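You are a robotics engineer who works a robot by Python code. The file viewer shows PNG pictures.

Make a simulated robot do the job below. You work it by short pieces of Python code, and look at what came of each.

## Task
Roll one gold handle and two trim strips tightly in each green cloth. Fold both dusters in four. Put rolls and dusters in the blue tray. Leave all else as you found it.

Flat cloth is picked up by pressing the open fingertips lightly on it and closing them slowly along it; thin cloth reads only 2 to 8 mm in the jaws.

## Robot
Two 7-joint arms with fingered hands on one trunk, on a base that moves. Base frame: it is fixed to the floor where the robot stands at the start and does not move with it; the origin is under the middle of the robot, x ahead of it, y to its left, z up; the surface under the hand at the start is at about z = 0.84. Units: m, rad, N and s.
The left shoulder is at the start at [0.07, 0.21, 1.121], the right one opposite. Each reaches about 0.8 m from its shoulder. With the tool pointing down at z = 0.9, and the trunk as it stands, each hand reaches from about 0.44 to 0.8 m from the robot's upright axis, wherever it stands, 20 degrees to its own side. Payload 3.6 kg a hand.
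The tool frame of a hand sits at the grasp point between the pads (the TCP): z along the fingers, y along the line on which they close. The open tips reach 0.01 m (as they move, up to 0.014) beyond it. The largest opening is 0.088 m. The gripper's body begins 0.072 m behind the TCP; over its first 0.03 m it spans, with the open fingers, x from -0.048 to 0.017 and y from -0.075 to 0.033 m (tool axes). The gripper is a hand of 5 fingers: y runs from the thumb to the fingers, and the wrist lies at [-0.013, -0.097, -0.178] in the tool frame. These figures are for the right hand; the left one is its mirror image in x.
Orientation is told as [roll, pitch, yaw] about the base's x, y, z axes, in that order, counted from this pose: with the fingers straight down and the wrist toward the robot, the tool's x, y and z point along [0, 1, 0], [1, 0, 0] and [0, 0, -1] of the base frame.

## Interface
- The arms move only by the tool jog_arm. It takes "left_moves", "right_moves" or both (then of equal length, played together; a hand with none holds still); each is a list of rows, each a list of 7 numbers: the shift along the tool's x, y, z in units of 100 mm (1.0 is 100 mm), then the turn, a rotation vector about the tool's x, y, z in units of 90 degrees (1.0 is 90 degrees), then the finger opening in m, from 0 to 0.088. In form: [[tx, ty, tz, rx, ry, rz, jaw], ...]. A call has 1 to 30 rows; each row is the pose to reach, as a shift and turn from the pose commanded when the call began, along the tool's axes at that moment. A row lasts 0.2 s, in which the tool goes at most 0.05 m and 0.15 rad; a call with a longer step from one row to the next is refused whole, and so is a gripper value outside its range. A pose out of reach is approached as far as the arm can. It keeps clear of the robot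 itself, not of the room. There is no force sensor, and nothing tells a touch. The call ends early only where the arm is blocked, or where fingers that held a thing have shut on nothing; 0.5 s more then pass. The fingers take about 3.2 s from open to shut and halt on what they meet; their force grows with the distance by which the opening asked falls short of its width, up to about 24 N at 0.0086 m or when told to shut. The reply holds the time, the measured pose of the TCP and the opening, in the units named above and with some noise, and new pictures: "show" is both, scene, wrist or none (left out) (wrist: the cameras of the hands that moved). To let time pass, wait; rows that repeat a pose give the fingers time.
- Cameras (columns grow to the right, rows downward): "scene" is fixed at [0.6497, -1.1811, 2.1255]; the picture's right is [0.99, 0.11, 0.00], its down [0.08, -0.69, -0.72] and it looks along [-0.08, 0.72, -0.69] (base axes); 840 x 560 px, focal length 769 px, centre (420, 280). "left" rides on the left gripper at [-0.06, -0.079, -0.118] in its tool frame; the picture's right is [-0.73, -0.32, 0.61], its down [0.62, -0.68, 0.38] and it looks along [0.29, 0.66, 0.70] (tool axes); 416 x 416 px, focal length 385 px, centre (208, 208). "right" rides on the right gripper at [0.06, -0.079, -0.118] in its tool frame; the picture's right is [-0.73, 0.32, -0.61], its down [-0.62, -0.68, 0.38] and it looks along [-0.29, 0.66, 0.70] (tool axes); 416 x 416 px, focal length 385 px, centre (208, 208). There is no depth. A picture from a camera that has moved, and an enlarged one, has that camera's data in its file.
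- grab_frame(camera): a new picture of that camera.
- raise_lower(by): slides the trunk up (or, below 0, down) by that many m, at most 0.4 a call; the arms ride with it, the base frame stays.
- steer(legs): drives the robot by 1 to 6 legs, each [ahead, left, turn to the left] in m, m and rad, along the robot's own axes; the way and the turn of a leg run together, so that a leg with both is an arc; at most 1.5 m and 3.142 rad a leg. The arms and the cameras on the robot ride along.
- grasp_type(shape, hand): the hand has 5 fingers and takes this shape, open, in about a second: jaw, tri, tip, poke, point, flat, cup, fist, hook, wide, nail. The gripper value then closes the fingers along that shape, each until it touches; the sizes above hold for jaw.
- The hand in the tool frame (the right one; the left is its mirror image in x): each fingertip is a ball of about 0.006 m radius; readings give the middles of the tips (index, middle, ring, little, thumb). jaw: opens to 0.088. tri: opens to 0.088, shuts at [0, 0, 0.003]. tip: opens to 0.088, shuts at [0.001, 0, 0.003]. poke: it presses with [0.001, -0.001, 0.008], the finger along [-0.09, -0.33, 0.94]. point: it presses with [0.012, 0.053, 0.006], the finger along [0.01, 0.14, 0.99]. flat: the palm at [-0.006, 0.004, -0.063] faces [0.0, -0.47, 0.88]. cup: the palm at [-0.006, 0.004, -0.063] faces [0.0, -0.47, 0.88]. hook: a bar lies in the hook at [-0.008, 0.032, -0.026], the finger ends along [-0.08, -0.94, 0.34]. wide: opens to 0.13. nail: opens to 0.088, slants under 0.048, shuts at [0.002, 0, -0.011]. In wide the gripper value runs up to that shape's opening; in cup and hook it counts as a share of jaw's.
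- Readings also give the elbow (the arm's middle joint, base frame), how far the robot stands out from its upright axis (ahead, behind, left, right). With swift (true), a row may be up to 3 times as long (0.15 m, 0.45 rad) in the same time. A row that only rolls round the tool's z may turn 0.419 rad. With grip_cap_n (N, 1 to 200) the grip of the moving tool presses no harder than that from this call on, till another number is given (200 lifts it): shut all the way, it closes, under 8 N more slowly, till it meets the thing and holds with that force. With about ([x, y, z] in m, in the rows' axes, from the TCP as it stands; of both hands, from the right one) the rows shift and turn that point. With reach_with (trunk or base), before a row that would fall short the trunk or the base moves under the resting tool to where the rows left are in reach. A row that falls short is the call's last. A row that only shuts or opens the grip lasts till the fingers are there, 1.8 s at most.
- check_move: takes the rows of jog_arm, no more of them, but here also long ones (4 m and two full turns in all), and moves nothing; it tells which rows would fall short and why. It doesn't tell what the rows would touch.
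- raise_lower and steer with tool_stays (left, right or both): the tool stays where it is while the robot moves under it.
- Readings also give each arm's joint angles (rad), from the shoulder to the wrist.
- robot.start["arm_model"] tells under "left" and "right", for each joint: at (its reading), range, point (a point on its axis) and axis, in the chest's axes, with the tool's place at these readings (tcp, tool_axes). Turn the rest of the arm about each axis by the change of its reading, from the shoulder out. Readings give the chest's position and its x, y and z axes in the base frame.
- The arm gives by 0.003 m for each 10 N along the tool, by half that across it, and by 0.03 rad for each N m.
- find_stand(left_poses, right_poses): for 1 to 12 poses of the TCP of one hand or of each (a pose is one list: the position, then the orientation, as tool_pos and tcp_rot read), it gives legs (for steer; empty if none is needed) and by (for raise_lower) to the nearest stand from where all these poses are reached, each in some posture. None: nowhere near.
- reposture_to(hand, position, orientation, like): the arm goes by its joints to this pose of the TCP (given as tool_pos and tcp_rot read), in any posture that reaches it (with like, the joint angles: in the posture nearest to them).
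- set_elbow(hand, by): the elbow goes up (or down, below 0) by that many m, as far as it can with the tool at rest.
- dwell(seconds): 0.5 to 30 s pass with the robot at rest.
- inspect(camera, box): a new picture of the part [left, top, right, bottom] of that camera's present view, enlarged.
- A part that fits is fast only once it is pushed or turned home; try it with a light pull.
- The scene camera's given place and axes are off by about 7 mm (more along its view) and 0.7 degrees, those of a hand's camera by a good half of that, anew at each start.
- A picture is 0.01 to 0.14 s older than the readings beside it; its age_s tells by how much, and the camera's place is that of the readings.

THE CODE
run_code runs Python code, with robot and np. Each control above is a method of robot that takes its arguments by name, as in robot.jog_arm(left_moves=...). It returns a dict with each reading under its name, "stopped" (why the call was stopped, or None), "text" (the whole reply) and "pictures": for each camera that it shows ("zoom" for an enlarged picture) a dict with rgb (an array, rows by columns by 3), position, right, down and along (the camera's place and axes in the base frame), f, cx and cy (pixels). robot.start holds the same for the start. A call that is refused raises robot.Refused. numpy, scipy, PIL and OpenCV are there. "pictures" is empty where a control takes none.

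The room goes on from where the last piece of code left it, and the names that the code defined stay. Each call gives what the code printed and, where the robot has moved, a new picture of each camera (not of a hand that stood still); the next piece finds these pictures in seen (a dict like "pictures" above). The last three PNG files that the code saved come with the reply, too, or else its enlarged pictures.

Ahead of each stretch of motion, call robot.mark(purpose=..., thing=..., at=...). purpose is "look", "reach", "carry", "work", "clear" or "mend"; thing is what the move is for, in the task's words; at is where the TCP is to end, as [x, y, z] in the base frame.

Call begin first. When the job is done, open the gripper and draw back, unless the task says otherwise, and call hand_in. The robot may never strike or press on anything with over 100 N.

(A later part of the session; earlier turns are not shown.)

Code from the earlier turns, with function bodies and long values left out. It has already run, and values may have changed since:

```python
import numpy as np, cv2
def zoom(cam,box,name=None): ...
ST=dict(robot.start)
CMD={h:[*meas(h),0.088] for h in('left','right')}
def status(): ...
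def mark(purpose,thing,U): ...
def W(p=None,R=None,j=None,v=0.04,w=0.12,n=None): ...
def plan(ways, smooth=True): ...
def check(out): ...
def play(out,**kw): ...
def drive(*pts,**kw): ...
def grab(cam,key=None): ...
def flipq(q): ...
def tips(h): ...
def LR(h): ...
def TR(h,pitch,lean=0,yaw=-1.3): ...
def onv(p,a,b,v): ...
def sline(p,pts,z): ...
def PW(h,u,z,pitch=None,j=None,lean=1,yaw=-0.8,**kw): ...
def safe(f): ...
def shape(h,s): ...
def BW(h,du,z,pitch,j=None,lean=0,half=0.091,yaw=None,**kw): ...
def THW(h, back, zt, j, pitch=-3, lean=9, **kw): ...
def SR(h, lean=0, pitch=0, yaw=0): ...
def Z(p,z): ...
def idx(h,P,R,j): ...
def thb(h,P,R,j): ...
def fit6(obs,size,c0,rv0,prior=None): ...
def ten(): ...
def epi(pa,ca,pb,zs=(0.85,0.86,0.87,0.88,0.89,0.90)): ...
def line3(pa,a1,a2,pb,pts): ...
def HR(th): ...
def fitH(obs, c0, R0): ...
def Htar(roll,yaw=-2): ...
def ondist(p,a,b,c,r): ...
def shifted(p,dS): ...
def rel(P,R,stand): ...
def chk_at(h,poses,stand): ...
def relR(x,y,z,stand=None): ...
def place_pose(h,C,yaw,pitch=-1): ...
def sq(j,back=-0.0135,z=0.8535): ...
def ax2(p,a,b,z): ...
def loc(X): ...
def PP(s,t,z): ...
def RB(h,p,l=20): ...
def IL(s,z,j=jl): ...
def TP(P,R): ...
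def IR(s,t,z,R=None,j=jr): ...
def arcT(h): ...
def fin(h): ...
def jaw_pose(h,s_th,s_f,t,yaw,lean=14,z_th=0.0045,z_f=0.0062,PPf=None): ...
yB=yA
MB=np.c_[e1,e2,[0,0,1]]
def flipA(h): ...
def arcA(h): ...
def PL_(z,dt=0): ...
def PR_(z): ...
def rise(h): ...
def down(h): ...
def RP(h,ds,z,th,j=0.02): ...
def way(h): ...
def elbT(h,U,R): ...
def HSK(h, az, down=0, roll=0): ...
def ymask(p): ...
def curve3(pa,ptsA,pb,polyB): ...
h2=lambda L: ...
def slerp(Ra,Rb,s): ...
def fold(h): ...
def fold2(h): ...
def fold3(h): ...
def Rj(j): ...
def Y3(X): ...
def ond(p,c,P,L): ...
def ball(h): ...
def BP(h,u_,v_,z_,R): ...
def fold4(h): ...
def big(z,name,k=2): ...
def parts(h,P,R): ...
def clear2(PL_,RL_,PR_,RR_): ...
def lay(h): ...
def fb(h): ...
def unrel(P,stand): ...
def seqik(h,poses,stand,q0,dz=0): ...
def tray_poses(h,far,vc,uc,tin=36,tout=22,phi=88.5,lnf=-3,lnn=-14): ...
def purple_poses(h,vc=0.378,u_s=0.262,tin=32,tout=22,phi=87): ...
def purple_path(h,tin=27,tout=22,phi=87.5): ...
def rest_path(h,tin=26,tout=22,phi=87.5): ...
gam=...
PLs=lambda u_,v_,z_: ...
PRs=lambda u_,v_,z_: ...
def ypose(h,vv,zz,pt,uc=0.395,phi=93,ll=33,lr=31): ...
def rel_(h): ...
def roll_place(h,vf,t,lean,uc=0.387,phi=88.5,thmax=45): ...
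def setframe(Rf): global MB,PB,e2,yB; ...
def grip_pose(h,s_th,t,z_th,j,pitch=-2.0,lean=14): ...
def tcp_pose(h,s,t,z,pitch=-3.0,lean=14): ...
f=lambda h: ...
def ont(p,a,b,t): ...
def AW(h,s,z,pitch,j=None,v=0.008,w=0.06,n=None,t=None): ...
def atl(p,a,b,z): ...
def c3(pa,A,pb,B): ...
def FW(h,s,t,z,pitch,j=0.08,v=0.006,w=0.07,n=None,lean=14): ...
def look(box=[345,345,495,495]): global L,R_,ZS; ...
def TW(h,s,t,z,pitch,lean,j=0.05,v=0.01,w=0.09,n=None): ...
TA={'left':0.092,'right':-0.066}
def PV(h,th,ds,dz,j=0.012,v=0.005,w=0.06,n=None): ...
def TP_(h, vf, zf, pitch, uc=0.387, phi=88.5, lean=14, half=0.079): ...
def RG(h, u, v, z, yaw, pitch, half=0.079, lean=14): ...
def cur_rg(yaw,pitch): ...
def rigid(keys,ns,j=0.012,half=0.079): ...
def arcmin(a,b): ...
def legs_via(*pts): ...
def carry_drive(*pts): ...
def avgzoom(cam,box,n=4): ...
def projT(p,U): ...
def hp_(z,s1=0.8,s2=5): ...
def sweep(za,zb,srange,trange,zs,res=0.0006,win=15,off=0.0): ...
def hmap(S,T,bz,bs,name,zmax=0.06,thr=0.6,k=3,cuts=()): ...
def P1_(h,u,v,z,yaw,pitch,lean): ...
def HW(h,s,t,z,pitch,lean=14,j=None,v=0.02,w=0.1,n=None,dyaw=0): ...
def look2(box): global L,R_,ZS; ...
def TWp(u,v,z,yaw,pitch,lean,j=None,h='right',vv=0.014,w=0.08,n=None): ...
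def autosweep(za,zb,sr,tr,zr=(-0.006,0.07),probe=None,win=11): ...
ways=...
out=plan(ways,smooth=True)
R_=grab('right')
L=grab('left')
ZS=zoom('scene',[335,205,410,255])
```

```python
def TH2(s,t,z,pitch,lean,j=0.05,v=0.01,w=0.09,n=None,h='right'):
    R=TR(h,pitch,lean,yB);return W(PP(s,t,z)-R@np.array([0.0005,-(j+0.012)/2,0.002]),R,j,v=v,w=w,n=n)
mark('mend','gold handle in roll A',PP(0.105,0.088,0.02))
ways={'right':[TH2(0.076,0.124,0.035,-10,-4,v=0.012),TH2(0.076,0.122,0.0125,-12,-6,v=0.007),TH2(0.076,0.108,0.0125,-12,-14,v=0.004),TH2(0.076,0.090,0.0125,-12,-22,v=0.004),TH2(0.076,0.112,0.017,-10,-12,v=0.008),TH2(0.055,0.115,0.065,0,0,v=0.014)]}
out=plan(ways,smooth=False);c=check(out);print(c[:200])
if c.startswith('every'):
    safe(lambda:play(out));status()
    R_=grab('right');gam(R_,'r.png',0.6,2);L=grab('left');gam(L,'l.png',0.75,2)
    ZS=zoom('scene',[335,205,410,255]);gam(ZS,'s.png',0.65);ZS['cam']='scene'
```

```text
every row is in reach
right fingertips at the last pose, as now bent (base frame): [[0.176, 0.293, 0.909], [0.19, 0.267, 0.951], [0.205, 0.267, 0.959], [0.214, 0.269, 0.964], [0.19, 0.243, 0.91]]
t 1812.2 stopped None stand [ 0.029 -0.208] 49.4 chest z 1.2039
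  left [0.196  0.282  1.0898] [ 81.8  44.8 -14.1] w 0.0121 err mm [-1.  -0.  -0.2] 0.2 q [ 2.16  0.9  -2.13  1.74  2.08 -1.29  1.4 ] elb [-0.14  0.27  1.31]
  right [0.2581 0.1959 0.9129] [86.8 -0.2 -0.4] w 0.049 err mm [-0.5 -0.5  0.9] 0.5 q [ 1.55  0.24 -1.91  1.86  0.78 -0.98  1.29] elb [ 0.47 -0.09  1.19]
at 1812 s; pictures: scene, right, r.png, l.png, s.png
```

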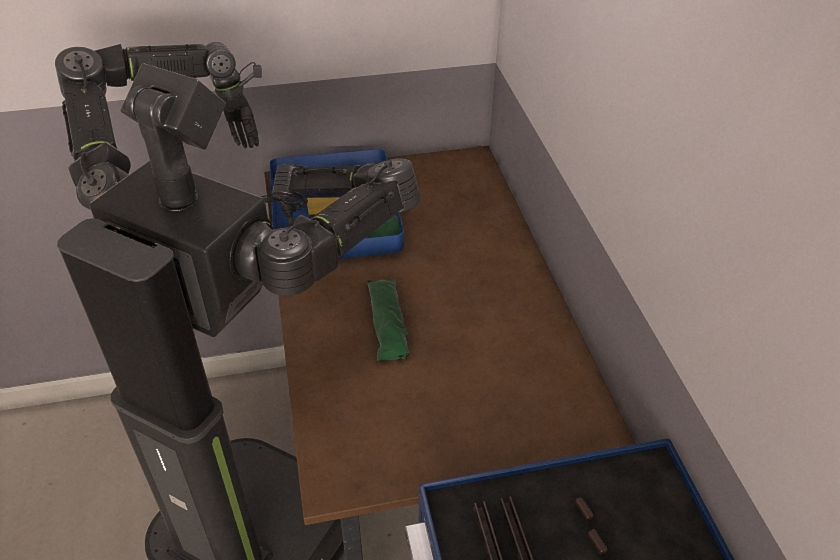

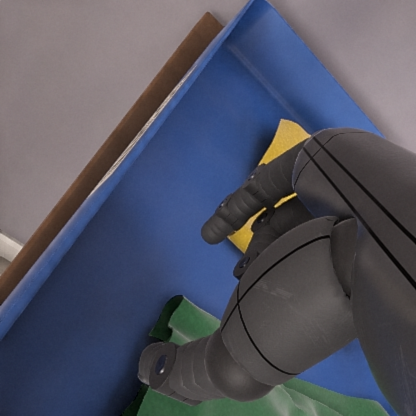

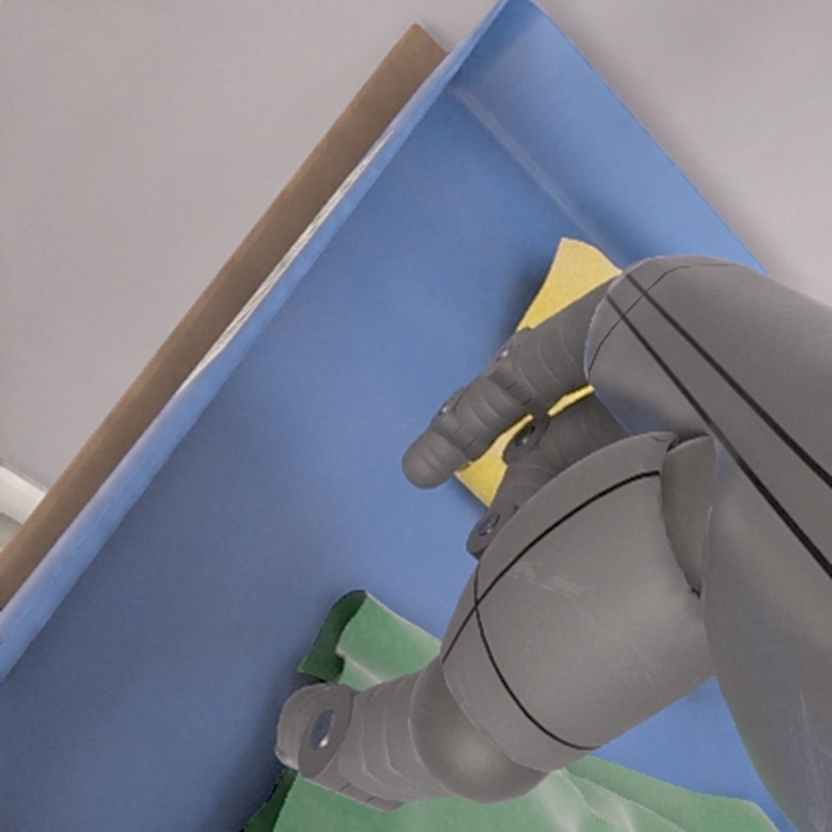

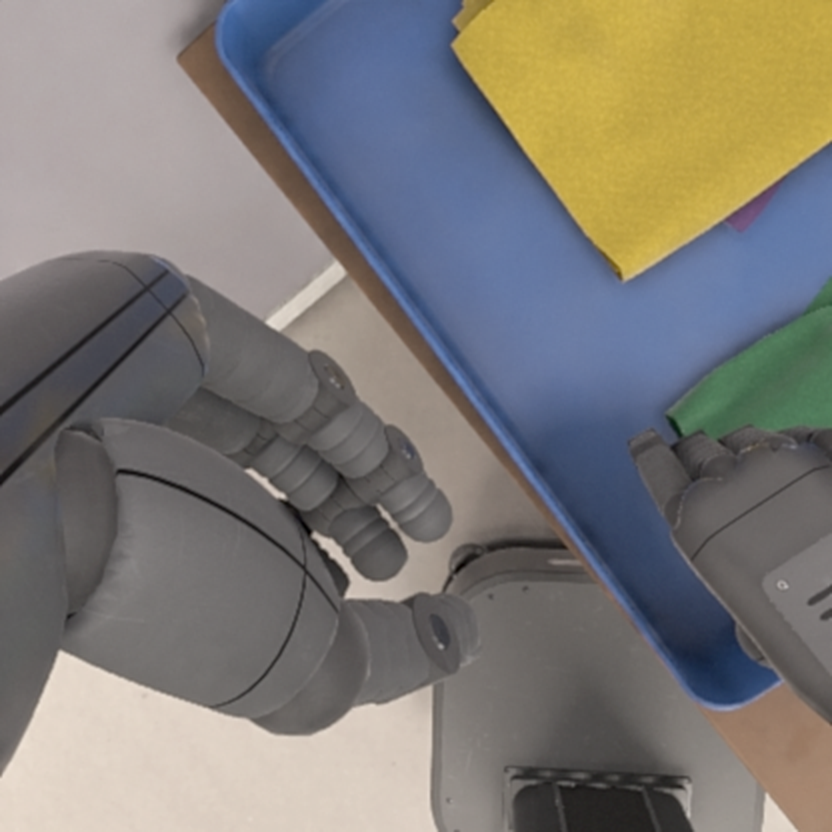

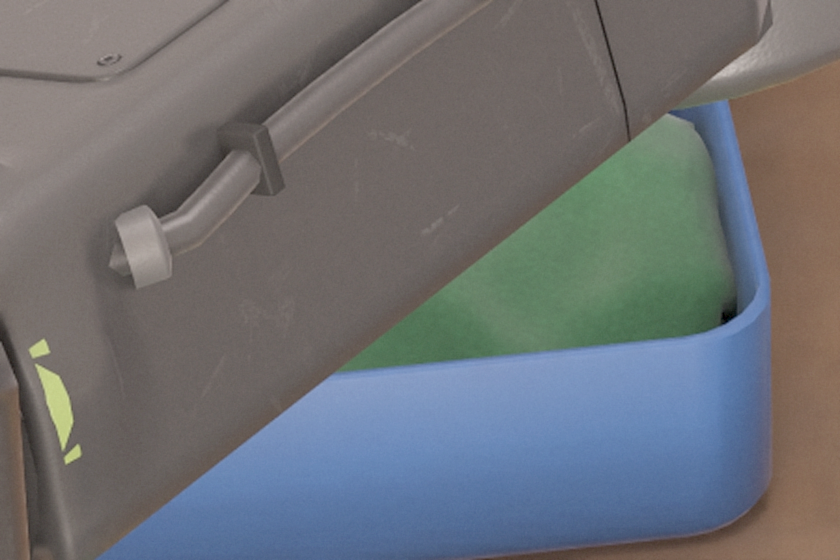

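```python
TRAYF={'PB':np.array([0.368,0.104,0.8445]),'yB':86.7};setframe(TRAYF)
q0={h:np.array(ST[h+'_joint angles']) for h in TA}
TT_={'left':0.076,'right':-0.080}
SEQ=[(0.08,0.15,30),(0.115,0.05,0),(0.115,0.008,-3),(0.13,0.10,0),(0.07,0.19,15),(0.19,0.10,-5),(0.19,0.02,-5),(0.07,0.008,-3),(0.03,0.125,38),(0.05,0.05,38),(0.06,0.012,8)]
for stand in ((0.029,-0.208,56),(0.035,-0.20,64),(0.035,-0.225,64),(0.03,-0.23,70),(0.01,-0.24,64)):
  for dz in (0,0.04):
    s=''
    for h in TA:
        r=seqik(h,[(PP(a[0],TT_[h],a[1]),TR(h,a[2],14,yB)) for a in SEQ],stand,q0[h],dz)
        s+='\n   %s err %.4f mg %s elb v %.2f'%(h[0],max(a[0] for a in r),np.round([a[1] for a in r],2).tolist(),max(a[2][1] for a in r))
    print(stand,dz,round(arcmin((0.029,-0.208,49.4),stand),3),s)
```

```text
(0.029, -0.208, 56) 0 0.388 
   l err 0.0051 mg [0.33, 0.11, 0.06, 0.12, 0.23, 0.15, 0.14, 0.02, 0.29, 0.37, 0.1] elb v 0.26
   r err 0.0000 mg [0.17, 0.75, 0.86, 0.62, 0.29, 0.74, 0.83, 0.87, 0.14, 0.22, 0.67] elb v -0.10
(0.029, -0.208, 56) 0.04 0.388 
   l err 0.0120 mg [0.33, 0.09, 0.05, 0.1, 0.22, 0.14, 0.15, 0.02, 0.29, 0.38, 0.09] elb v 0.26
   r err 0.0000 mg [0.21, 0.81, 0.92, 0.68, 0.32, 0.78, 0.8, 0.92, 0.17, 0.25, 0.73] elb v -0.10
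(0.035, -0.2, 64) 0 0.388 
   l err 0.0001 mg [0.35, 0.14, 0.09, 0.14, 0.26, 0.19, 0.17, 0.02, 0.3, 0.38, 0.14] elb v 0.25
   r err 0.0000 mg [0.19, 0.78, 0.91, 0.64, 0.28, 0.78, 0.9, 0.75, 0.15, 0.25, 0.71] elb v -0.10
(0.035, -0.2, 64) 0.04 0.388 
   l err 0.0051 mg [0.36, 0.12, 0.08, 0.12, 0.24, 0.18, 0.18, 0.02, 0.3, 0.38, 0.13] elb v 0.25
   r err 0.0000 mg [0.22, 0.85, 0.98, 0.71, 0.31, 0.82, 0.94, 0.84, 0.18, 0.29, 0.78] elb v -0.09
(0.035, -0.225, 64) 0 0.37 
   l err 0.0001 mg [0.35, 0.16, 0.12, 0.16, 0.26, 0.21, 0.21, 0.03, 0.29, 0.38, 0.17] elb v 0.22
   r err 0.0000 mg [0.18, 0.78, 0.9, 0.64, 0.28, 0.77, 0.88, 0.83, 0.14, 0.24, 0.7] elb v -0.10
(0.035, -0.225, 64) 0.04 0.37 
   l err 0.0001 mg [0.36, 0.15, 0.11, 0.14, 0.24, 0.21, 0.23, 0.02, 0.3, 0.39, 0.16] elb v 0.23
   r err 0.0000 mg [0.22, 0.84, 0.97, 0.7, 0.32, 0.81, 0.91, 0.92, 0.18, 0.27, 0.77] elb v -0.10
(0.03, -0.23, 70) 0 0.369 
   l err 0.0001 mg [0.34, 0.2, 0.16, 0.18, 0.26, 0.25, 0.26, 0.06, 0.28, 0.37, 0.2] elb v 0.20
   r err 0.0000 mg [0.17, 0.8, 0.94, 0.66, 0.26, 0.79, 0.91, 0.78, 0.13, 0.24, 0.74] elb v -0.10
(0.03, -0.23, 70) 0.04 0.369 
   l err 0.0001 mg [0.35, 0.19, 0.16, 0.17, 0.26, 0.25, 0.28, 0.04, 0.29, 0.38, 0.19] elb v 0.20
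   r err 0.0000 mg [0.21, 0.88, 1.01, 0.73, 0.3, 0.83, 0.95, 0.87, 0.17, 0.28, 0.81] elb v -0.09
(0.01, -0.24, 64) 0 0.372 
   l err 0.0001 mg [0.33, 0.19, 0.15, 0.18, 0.25, 0.24, 0.25, 0.06, 0.28, 0.37, 0.2] elb v 0.20
   r err 0.0000 mg [0.15, 0.76, 0.88, 0.63, 0.27, 0.74, 0.82, 0.9, 0.12, 0.2, 0.69] elb v -0.10
(0.01, -0.24, 64) 0.04 0.372 
   l err 0.0001 mg [0.35, 0.19, 0.16, 0.16, 0.25, 0.24, 0.28, 0.05, 0.29, 0.38, 0.2] elb v 0.20
   r err 0.0000 mg [0.19, 0.83, 0.93, 0.69, 0.31, 0.78, 0.82, 0.95, 0.16, 0.24, 0.76] elb v -0.10
at 1812 s; pictures: none, as the robot has not moved
```

```python
STR=(0.02,-0.23,72)
mark('reach','tail of roll A',PP(0.075,0,0.15))
tg={h:rel(PP(0.075,TT_[h],0.155),TR(h,30,14,yB),STR) for h in TA};print({h:tg[h][0].round(3) for h in TA})
ways={'right':[W(CMD['right'][0]+[0.06,-0.02,0.06],None,0.06,v=0.025),W(*tg['right'],0.05,v=0.035),W(n=2)],
      'left':[W(n=3),W((CMD['left'][0]+tg['left'][0])/2+[0,0,0.02],slerp(CMD['left'][1],tg['left'][1],0.5) if False else None,0.03,v=0.035),W(*tg['left'],0.05,v=0.035)]}
out=plan(ways);c=check(out);print(c[:100],len(out['left']))
print([clear2(*out['left'][k][:2],*out['right'][k][:2])[0] for k in range(0,len(out['left']),2)])
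```

```text
{'left': array([0.443, 0.067, 1.   ]), 'right': array([ 0.583, -0.001,  1.   ])}
every row is in reach
left fingertips at the last pose, as now bent (base frame): [[0.405, 0.212, 0. 20
[(0.161, 'tcp', 'palm'), (0.176, 'tcp', 'palm'), (0.194, 'tcp', 'cam'), (0.208, 'tcp', 'cam'), (0.228, 'tcp', 'cam'), (0.254, 'tcp', 'cam'), (0.276, 'cam', 'cam'), (0.254, 'cam', 'cam'), (0.188, 'cam', 'cam'), (0.125, 'cam', 'cam')]
at 1812 s; pictures: scene
```

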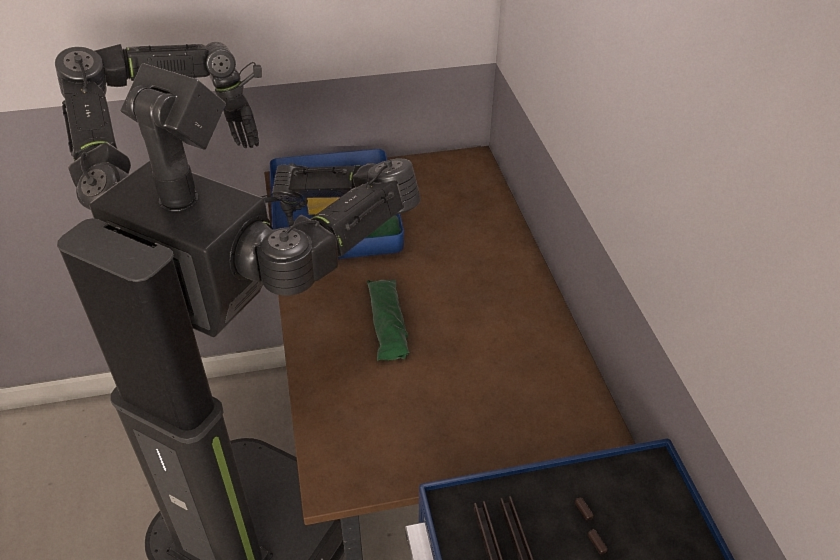

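```python
tg={h:(PP(0.075,TT_[h],0.155),TR(h,30,14,yB)) for h in TA}
ways={'right':[W(CMD['right'][0]+[0.05,-0.005,0.055],TR('right',10,5,yB),0.06,v=0.025),W(*tg['right'],0.05,v=0.03),W(n=1)],
      'left':[W(n=3),W(tg['left'][0]+[-0.02,0.02,0.02],tg['left'][1],0.04,v=0.03),W(*tg['left'],0.05,v=0.02)]}
out=plan(ways);c=check(out);print(c[:100],len(out['left']))
print([clear2(*out['left'][k][:2],*out['right'][k][:2])[0] for k in range(0,len(out['left']),2)])
if c.startswith('every'):
    safe(lambda:play(out));shape('right','jaw')
    r=drive(STR,tool_stays='both');print(r['stopped']);status()
    L=grab('left');R_=grab('right');gam(L,'l.png',0.75,2);gam(R_,'r.png',0.75,2)
```

```text
every row is in reach
left fingertips at the last pose, as now bent (base frame): [[0.226, 0.278, 0. 10
[(0.156, 'tcp', 'palm'), (0.153, 'tcp', 'cam'), (0.15, 'tcp', 'cam'), (0.12, 'cam', 'cam'), (0.108, 'cam', 'cam')]
right jaw 0.079 [[0.0044, 0.0493, 0.0016], [-0.0083, 0.0471, 0.0033], [-0.0221, 0.0415, 0.0014], [-0.0367, 0.0392, -0.0107], [0.0002, -0.0495, 0.0007]]
None
t 1819.6 stopped None stand [ 0.02  -0.231] 72.1 chest z 1.2033
  left [0.2979 0.1821 0.9998] [ 86.8  30.  -14. ] w 0.0484 err mm [0. 0. 0.] 0.0 q [ 1.9  -0.01 -2.    1.44  1.82 -1.01  1.77] elb [-0.04  0.17  1.29]
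  right [0.4532 0.172  0.9996] [86.8 29.8 13.9] w 0.0856 err mm [0. 0. 0.] 0.0 q [ 1.78  0.98 -1.9   1.51  1.86 -1.25  0.34] elb [ 0.53 -0.12  1.24]
at 1820 s; pictures: scene, right, left, l.png, r.png
```

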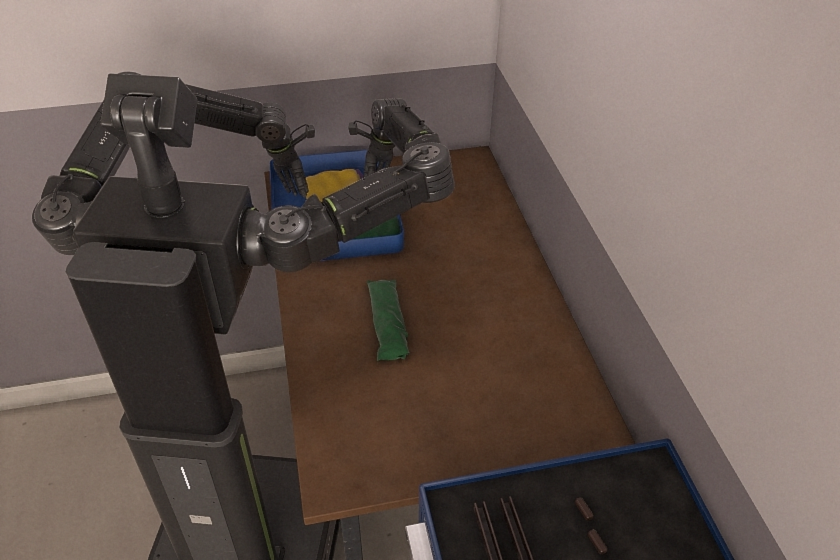

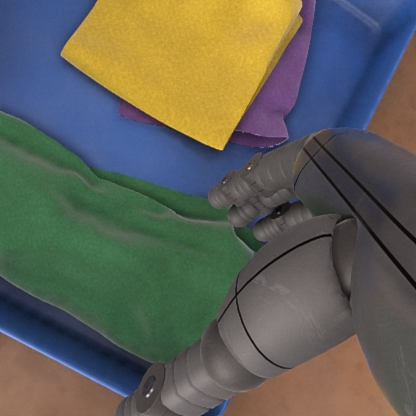

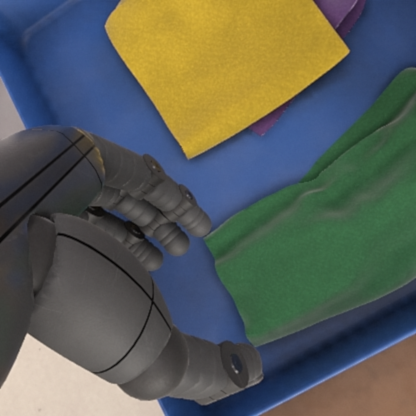

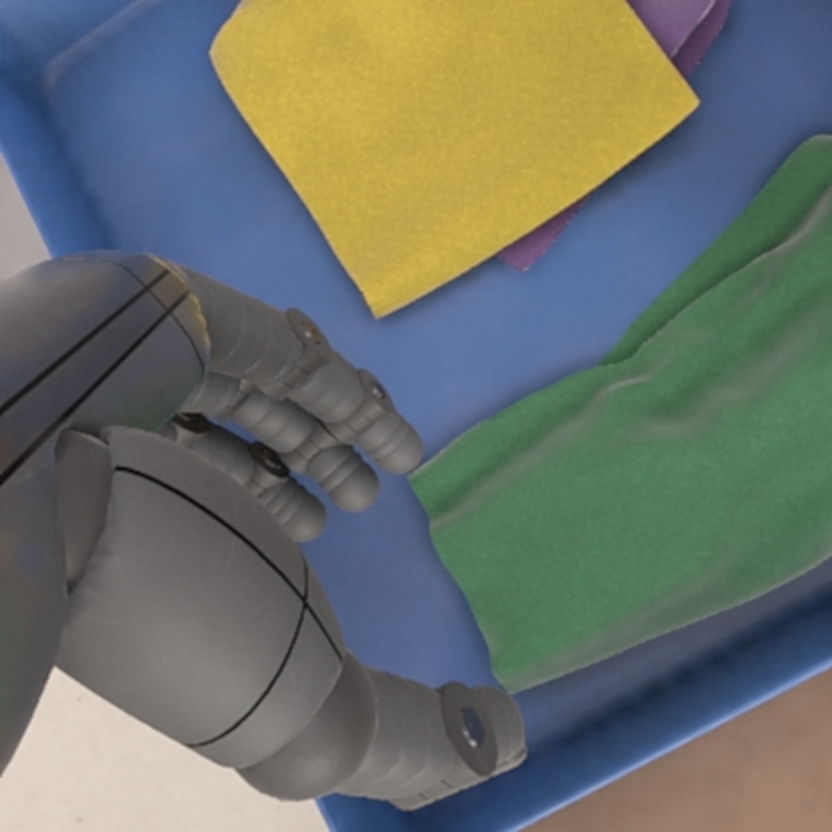

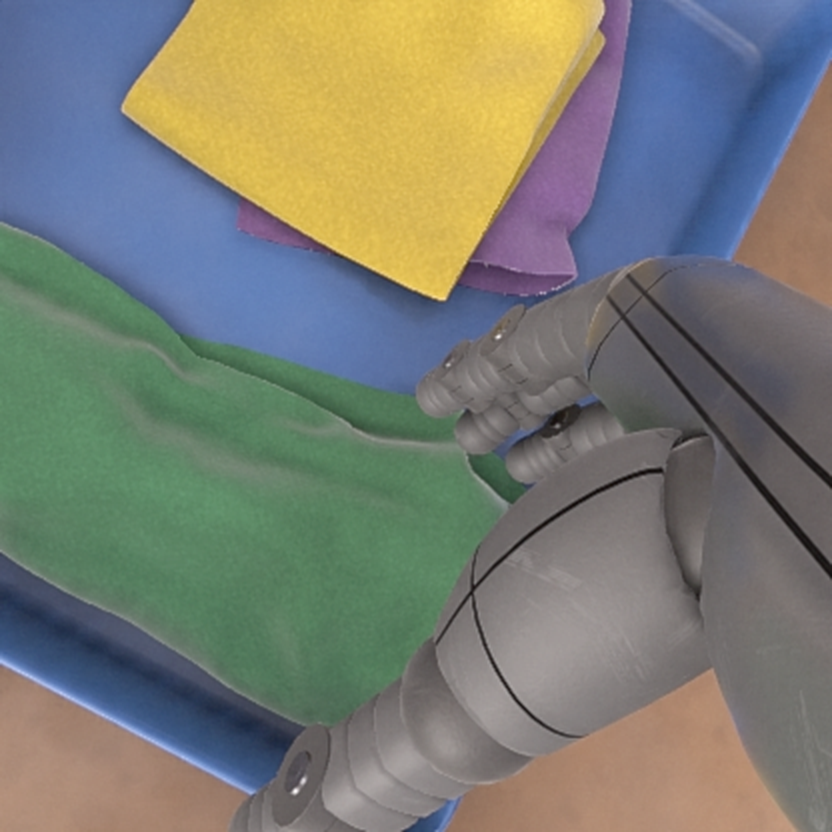

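```python
za=avgzoom('left',[130,50,416,350]);zb=avgzoom('right',[0,100,290,390])
S,T,bz,bs=autosweep(za,zb,(-0.005,0.18),(-0.12,0.11),probe=((0.04,0.09),(-0.03,0.03)),win=11)
hmap(S,T,bz,bs,'h.png',cuts=(0.07,0.04,0.01,-0.02,-0.05,-0.07),thr=0.65,zmax=0.05,k=2)
z5=zoom('right',[70,140,280,300]);gam(z5,'r.png',0.55,2);z5['cam']='right'
z3=zoom('left',[195,140,365,310]);gam(z3,'l.png',0.55,2);z3['cam']='left'
```

```text
match [ 0.8676 -0.0012]
at 1820 s; pictures: h.png, r.png, l.png
```

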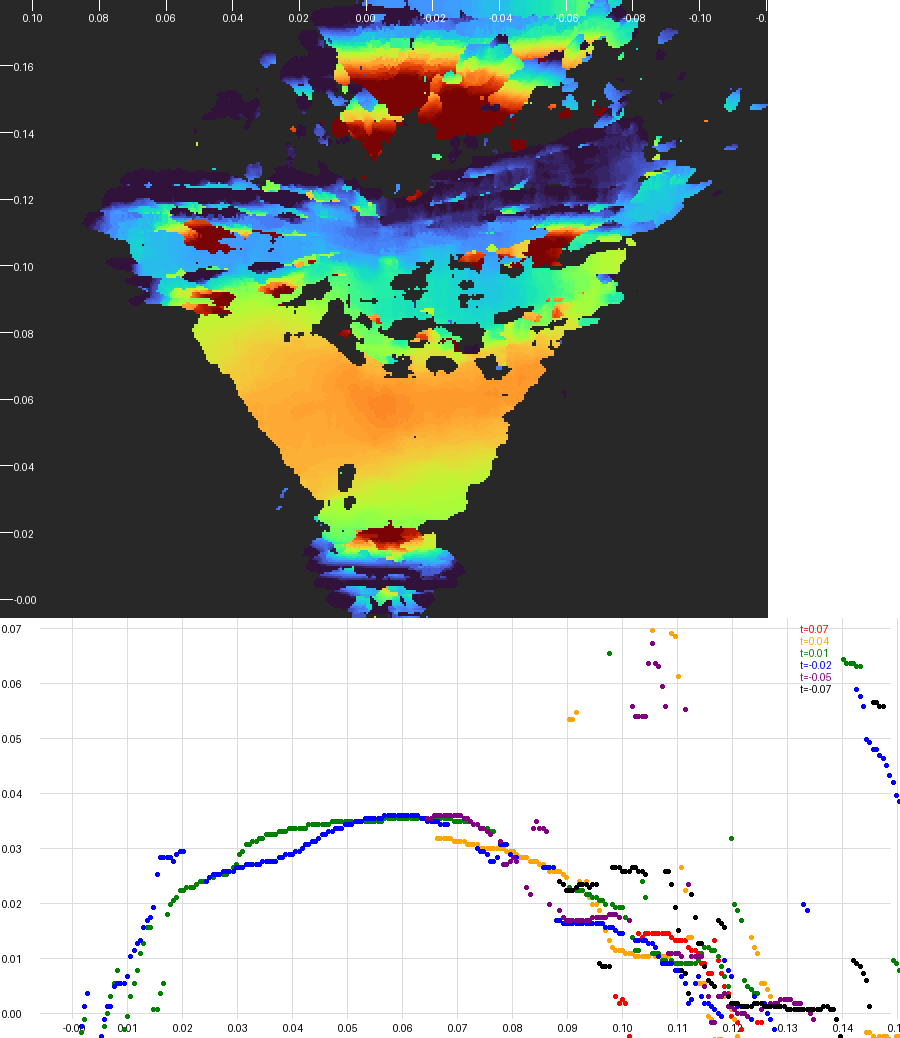

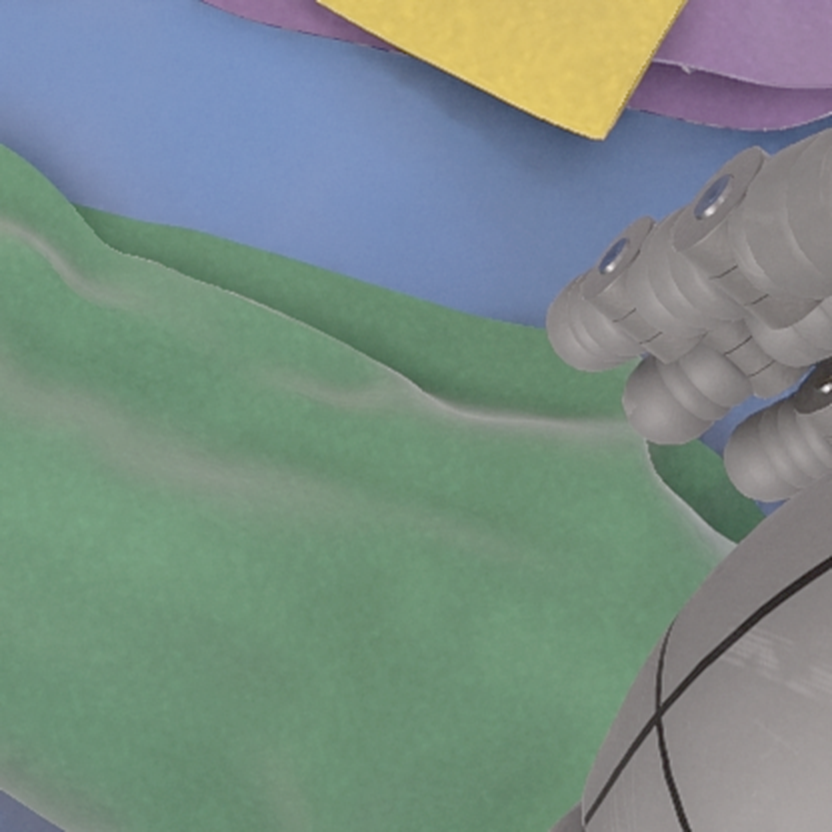

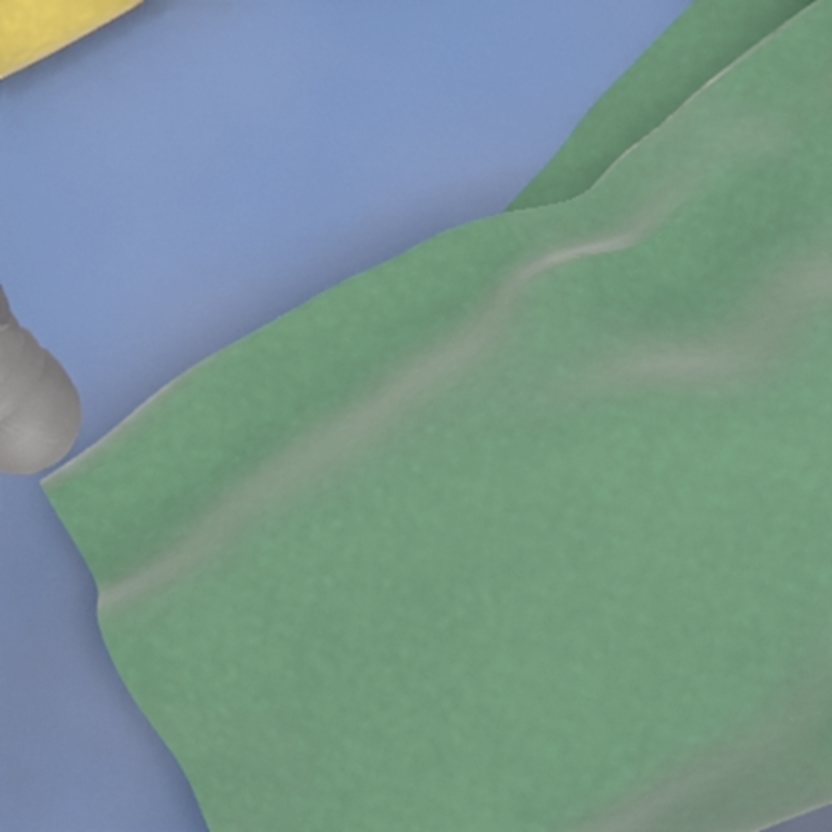

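```python
TT_={'left':0.074,'right':-0.073}
JP={'left':jaw_pose('left',0.102,0.134,TT_['left'],yB,16,0.0035,0.003),'right':jaw_pose('right',0.113,0.145,TT_['right'],yB,16,0.0035,0.003)}
print({h:(loc(JP[h][0]),JP[h][2],JP[h][3]) for h in TA})
mark('reach','tail of roll A',PP(0.123,0,0.007))
CMD['right'][2]=0.085
ways={h:[W(JP[h][0]+[0,0,0.075],TR(h,5,15,yB),0.035,v=0.012,n=9),W(JP[h][0]+[0,0,0.03],JP[h][1],JP[h][2],v=0.012,n=4)] for h in TA}
out=plan(ways);c=check(out);print(c[:100],len(out['left']))
if c.startswith('every'):
    safe(lambda:play(out));status()
    for h in TA: print(h,[loc(t).tolist() for t in tips(h)])
    L=grab('left');R_=grab('right');gam(L,'l.png',0.65,2);gam(R_,'r.png',0.65,2)
```

```text
{'left': (array([0.1177, 0.0744, 0.0071]), 0.020000000000000014, np.float64(-7.75)), 'right': (array([ 0.1287, -0.0734,  0.0071]), 0.019999999999999987, np.float64(-7.75))}
every row is in reach
left fingertips at the last pose, as now bent (base frame): [[0.209, 0.341, 0. 13
t 1823.4 stopped None stand [ 0.02 -0.23] 72.1 chest z 1.2026
  left [0.2993 0.2259 0.8817] [ 86.6  -8.  -15.9] w 0.0205 err mm [-1.2  0.2  0.1] 0.3 q [ 1.56 -0.09 -2.11  1.54  0.67 -1.23  2.37] elb [-0.01  0.17  1.18]
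  right [0.4478 0.2282 0.8817] [86.7 -7.7 16. ] w 0.022 err mm [-0.8 -0.   0.1] 0.1 q [ 1.44  1.08 -1.92  1.62  1.43 -0.28  0.43] elb [ 0.54 -0.15  1.17]
left [[0.1337, 0.0701, 0.0384], [0.1342, 0.083, 0.0344], [0.1347, 0.0987, 0.0333], [0.136, 0.1126, 0.04], [0.1024, 0.0743, 0.0319]]
right [[0.1447, -0.0666, 0.0382], [0.1451, -0.0794, 0.0348], [0.1455, -0.0943, 0.033], [0.1462, -0.1095, 0.0394], [0.1117, -0.0722, 0.0327]]
at 1823 s; pictures: scene, right, left, l.png, r.png
```

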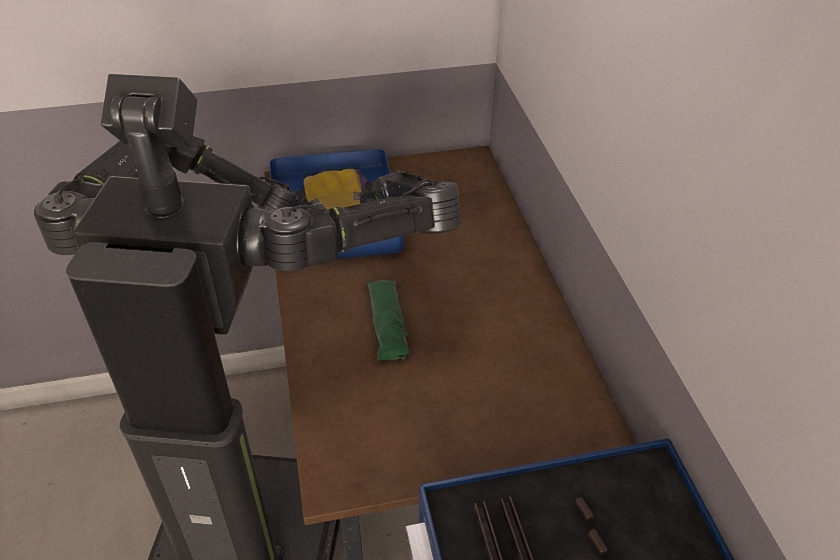

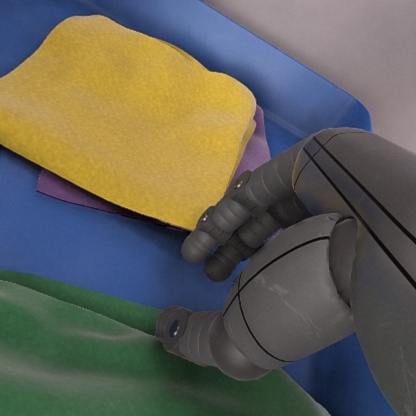

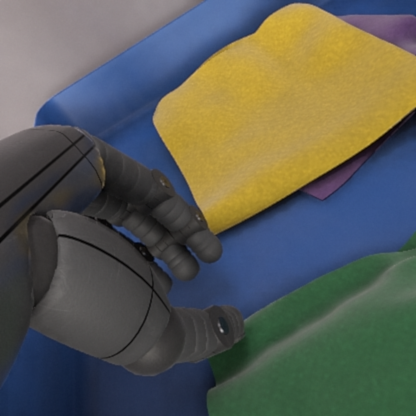

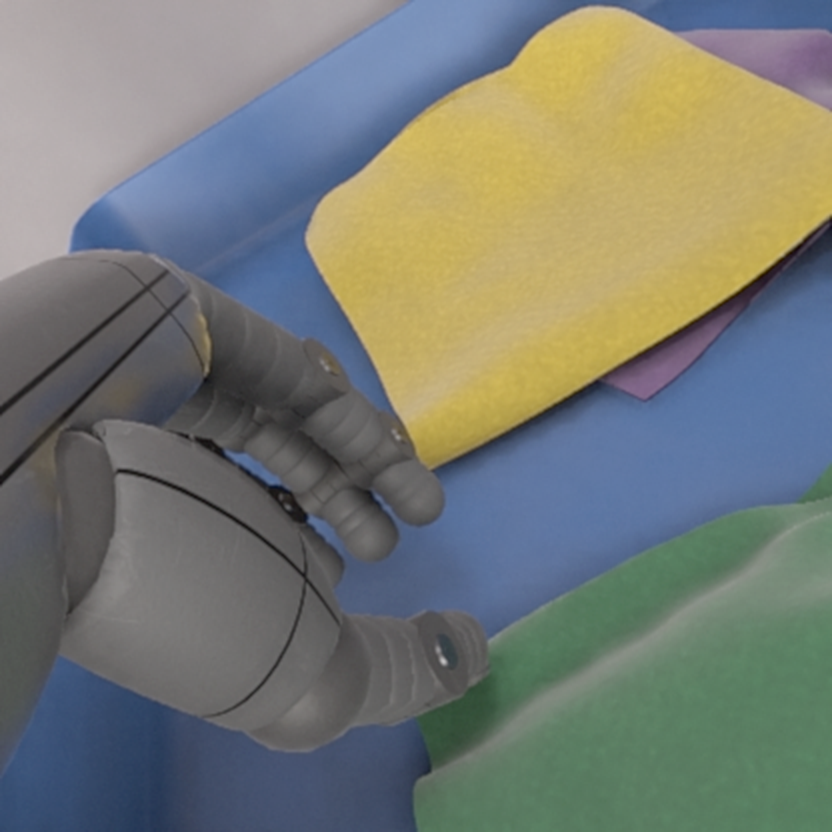

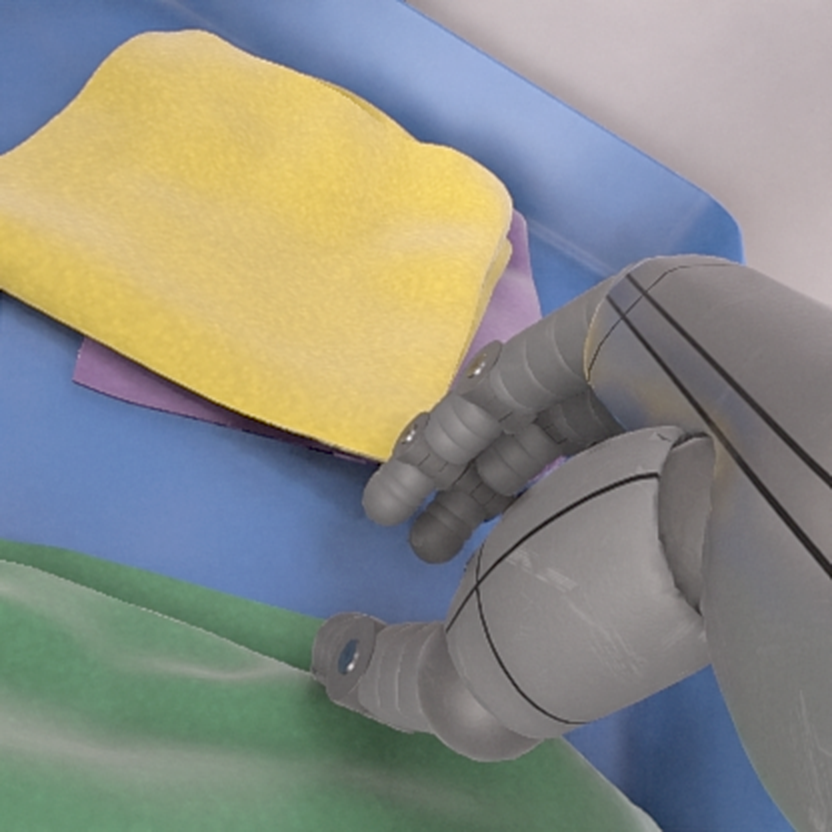

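```python
print('L',[atl(L,*c,0.011).tolist() for c in((210,360),(215,385),(245,320),(320,278))],[atl(L,*c,0.025).tolist() for c in((215,388),(290,340))])
print('R',[atl(R_,*c,0.0).tolist() for c in((20,271),(100,293),(160,309))],[atl(R_,*c,0.018).tolist() for c in((80,306),(155,336))])
ways={h:[W(JP[h][0]+[0,0,0.008],v=0.008),W(JP[h][0],v=0.004),W(n=1),W(JP[h][0]+[0,0,0.0005],None,0.0,n=7),W(n=2)] for h in TA}
out=plan(ways,smooth=False);c=check(out);print(c[:60],len(out['left']))
```

```text
L [[0.1037, 0.0915, 0.011], [0.0934, 0.0924, 0.011], [0.1124, 0.0718, 0.011], [0.1132, 0.0361, 0.011]] [[0.0853, 0.0884, 0.025], [0.0881, 0.0576, 0.025]]
R [[0.1172, -0.0079, 0.0], [0.1259, -0.041, 0.0], [0.1334, -0.0684, 0.0]] [[0.1064, -0.0381, 0.018], [0.1101, -0.0687, 0.018]]
every row is in reach
left fingertips at the last pose, as n 15
at 1824 s; pictures: scene
```

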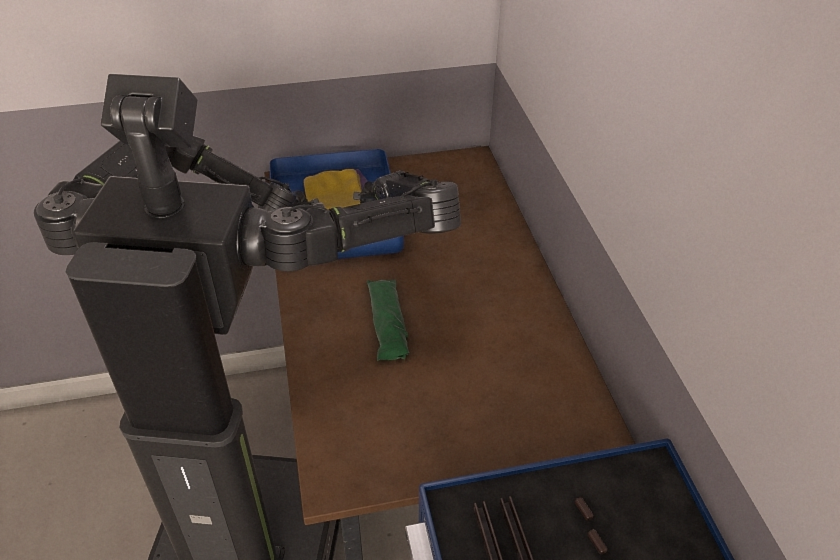

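```python
dS={'left':-0.003,'right':-0.002}
PN={h:JP[h][0]+dS[h]*MB[:,0] for h in TA}
ways={h:[W(PN[h]+[0,0,0.008],v=0.008),W(PN[h],v=0.004),W(n=1),W(PN[h]+[0,0,0.0005],None,0.0,n=7),W(n=2)] for h in TA}
out=plan(ways,smooth=False)
safe(lambda:play(out,grip_cap_n=20));status()
for h in TA: print(h,[loc(t).tolist() for t in tips(h)])
L=grab('left');R_=grab('right');gam(L,'l.png',0.65,2);gam(R_,'r.png',0.65,2)
```

```text
t 1829.4 stopped None stand [ 0.02 -0.23] 72.1 chest z 1.2033
  left [0.2985 0.2247 0.8569] [ 86.4  -8.4 -15.6] w 0.0019 err mm [-1.8  1.9  4.8] 0.8 q [ 1.35 -0.03 -1.96  1.48  0.49 -1.31  2.23] elb [-0.03  0.17  1.12]
  right [0.4477 0.2277 0.8563] [86.8 -8.1 15.7] w 0.0 err mm [-0.9  1.5  4.2] 0.4 q [ 1.38  1.05 -1.94  1.57  1.42 -0.21  0.42] elb [ 0.53 -0.15  1.16]
left [[0.1211, 0.0682, 0.0132], [0.1219, 0.0847, 0.0094], [0.1227, 0.0987, 0.0062], [0.1202, 0.1144, 0.0129], [0.1214, 0.0767, 0.0155]]
right [[0.1317, -0.0679, 0.0113], [0.1339, -0.0819, 0.0081], [0.1299, -0.0949, 0.006], [0.1313, -0.109, 0.0126], [0.1325, -0.0742, 0.0141]]
at 1829 s; pictures: scene, right, left, l.png, r.png
```

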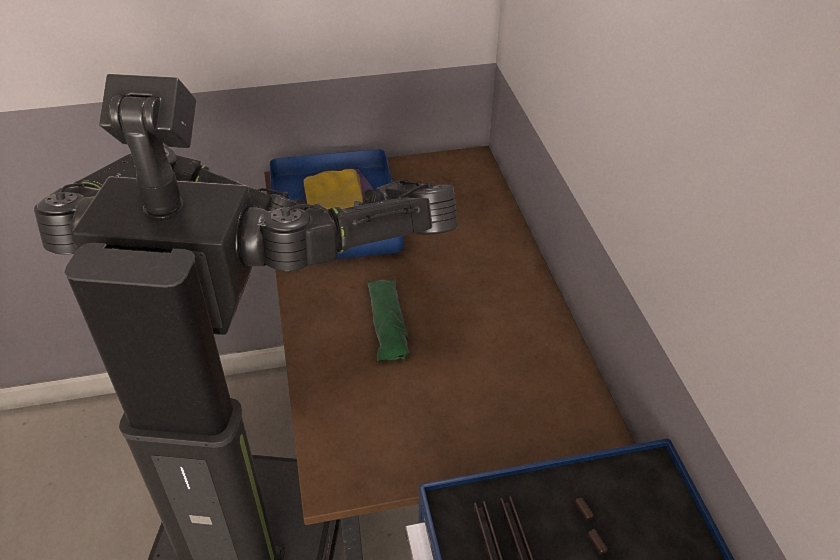

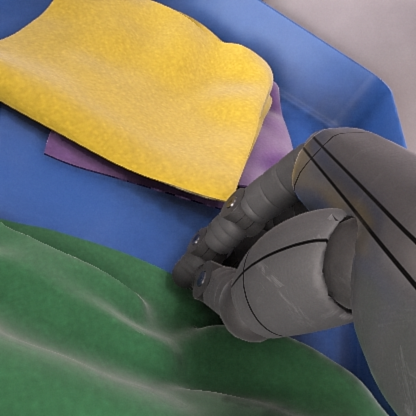

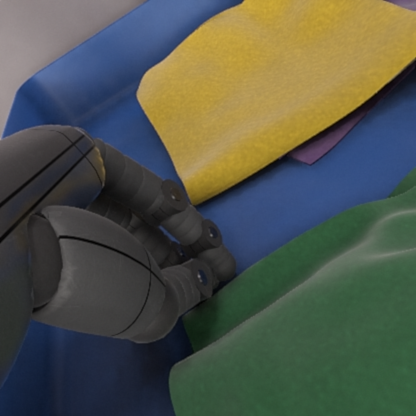

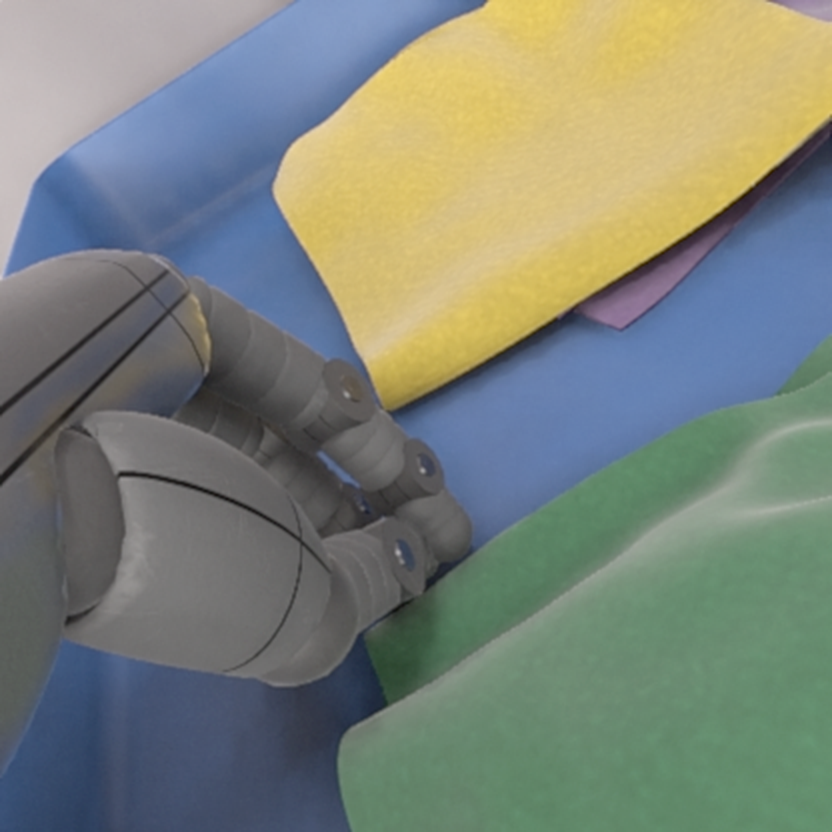

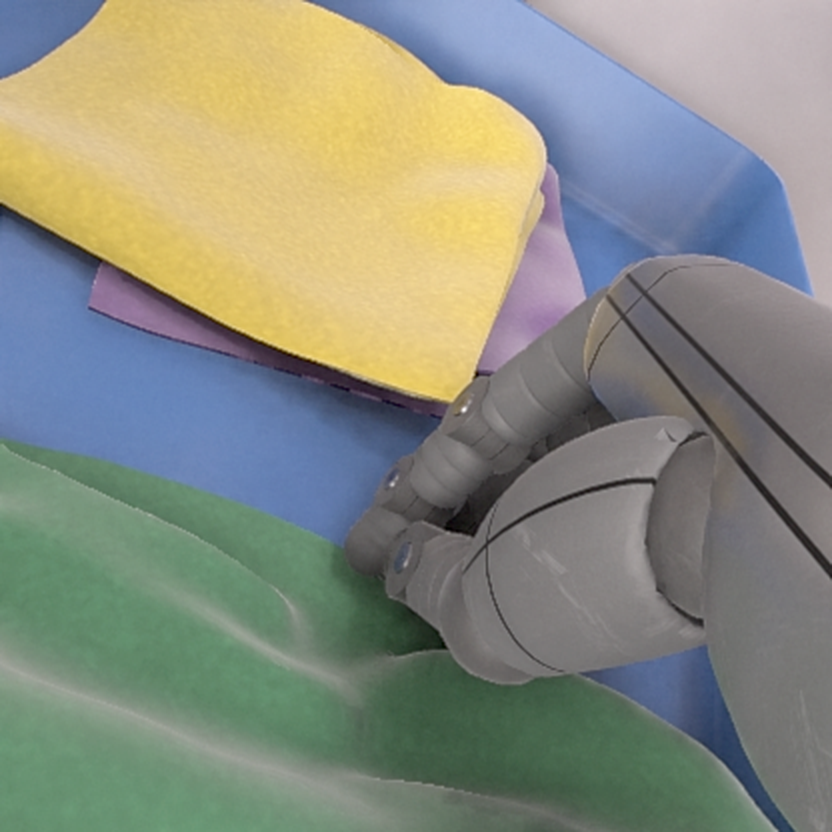

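```python
mark('mend','tail of roll A',PP(0.118,0,0.007))
ways={h:[W(PN[h]+[0,0,0.045],TR(h,0,15,yB),0.02,v=0.012)] for h in TA}
safe(lambda:play(plan(ways)))
shape('left','tip');shape('right','tip')
PN={'left':(0.113,0.070),'right':(0.124,-0.080)}
def QW(h,s,t,z,pitch=0,lean=15,j=None,v=0.008,w=0.1,n=None): return W(PP(s,t,z),TR(h,pitch,lean,yB),j,v=v,w=w,n=n)
ways={h:[QW(h,*PN[h],0.045,j=0.019,n=8),QW(h,*PN[h],0.028,j=0.019)] for h in TA}
out=plan(ways,smooth=False);c=check(out);print(c[:60],len(out['left']))
safe(lambda:play(out));status()
for h in TA: print(h,[loc(t).tolist() for t in tips(h)])
L=grab('left');R_=grab('right');gam(L,'l.png',0.6,2);gam(R_,'r.png',0.6,2)
```

```text
left tip 0.0849 [[0.0002, 0.0471, 0.0027], [0.0081, -0.0025, -0.0378], [0.0218, -0.007, -0.0433], [0.0313, -0.0073, -0.0478], [0.0012, -0.0489, 0.0012]]
right tip 0.0837 [[-0.0001, 0.049, 0.0016], [-0.0069, -0.0017, -0.0373], [-0.0202, -0.0056, -0.0431], [-0.0305, -0.0082, -0.047], [0.0004, -0.0493, 0.002]]
every row is in reach
left fingertips at the last pose, as n 11
t 1835.5 stopped None stand [ 0.02 -0.23] 72.1 chest z 1.2053
  left [0.304 0.221 0.873] [ 86.4  -0.1 -15. ] w 0.0192 err mm [-0.6  0.1  0.5] 0.3 q [ 1.37 -0.01 -1.86  1.47  0.66 -1.27  2.11] elb [-0.04  0.18  1.14]
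  right [0.4538 0.2232 0.8725] [86.8 -0.2 15.1] w 0.0161 err mm [-1.2  0.1  0. ] 0.2 q [ 1.43  1.04 -1.9   1.56  1.57 -0.43  0.31] elb [ 0.53 -0.14  1.17]
left [[0.1282, 0.0696, 0.0253], [0.1104, 0.0876, 0.0651], [0.1071, 0.1033, 0.0673], [0.1066, 0.1136, 0.0684], [0.0969, 0.0705, 0.027]]
right [[0.1396, -0.0778, 0.0245], [0.1208, -0.096, 0.0642], [0.1182, -0.1109, 0.0676], [0.1168, -0.1221, 0.0695], [0.108, -0.078, 0.0247]]
at 1836 s; pictures: scene, right, left, l.png, r.png
```

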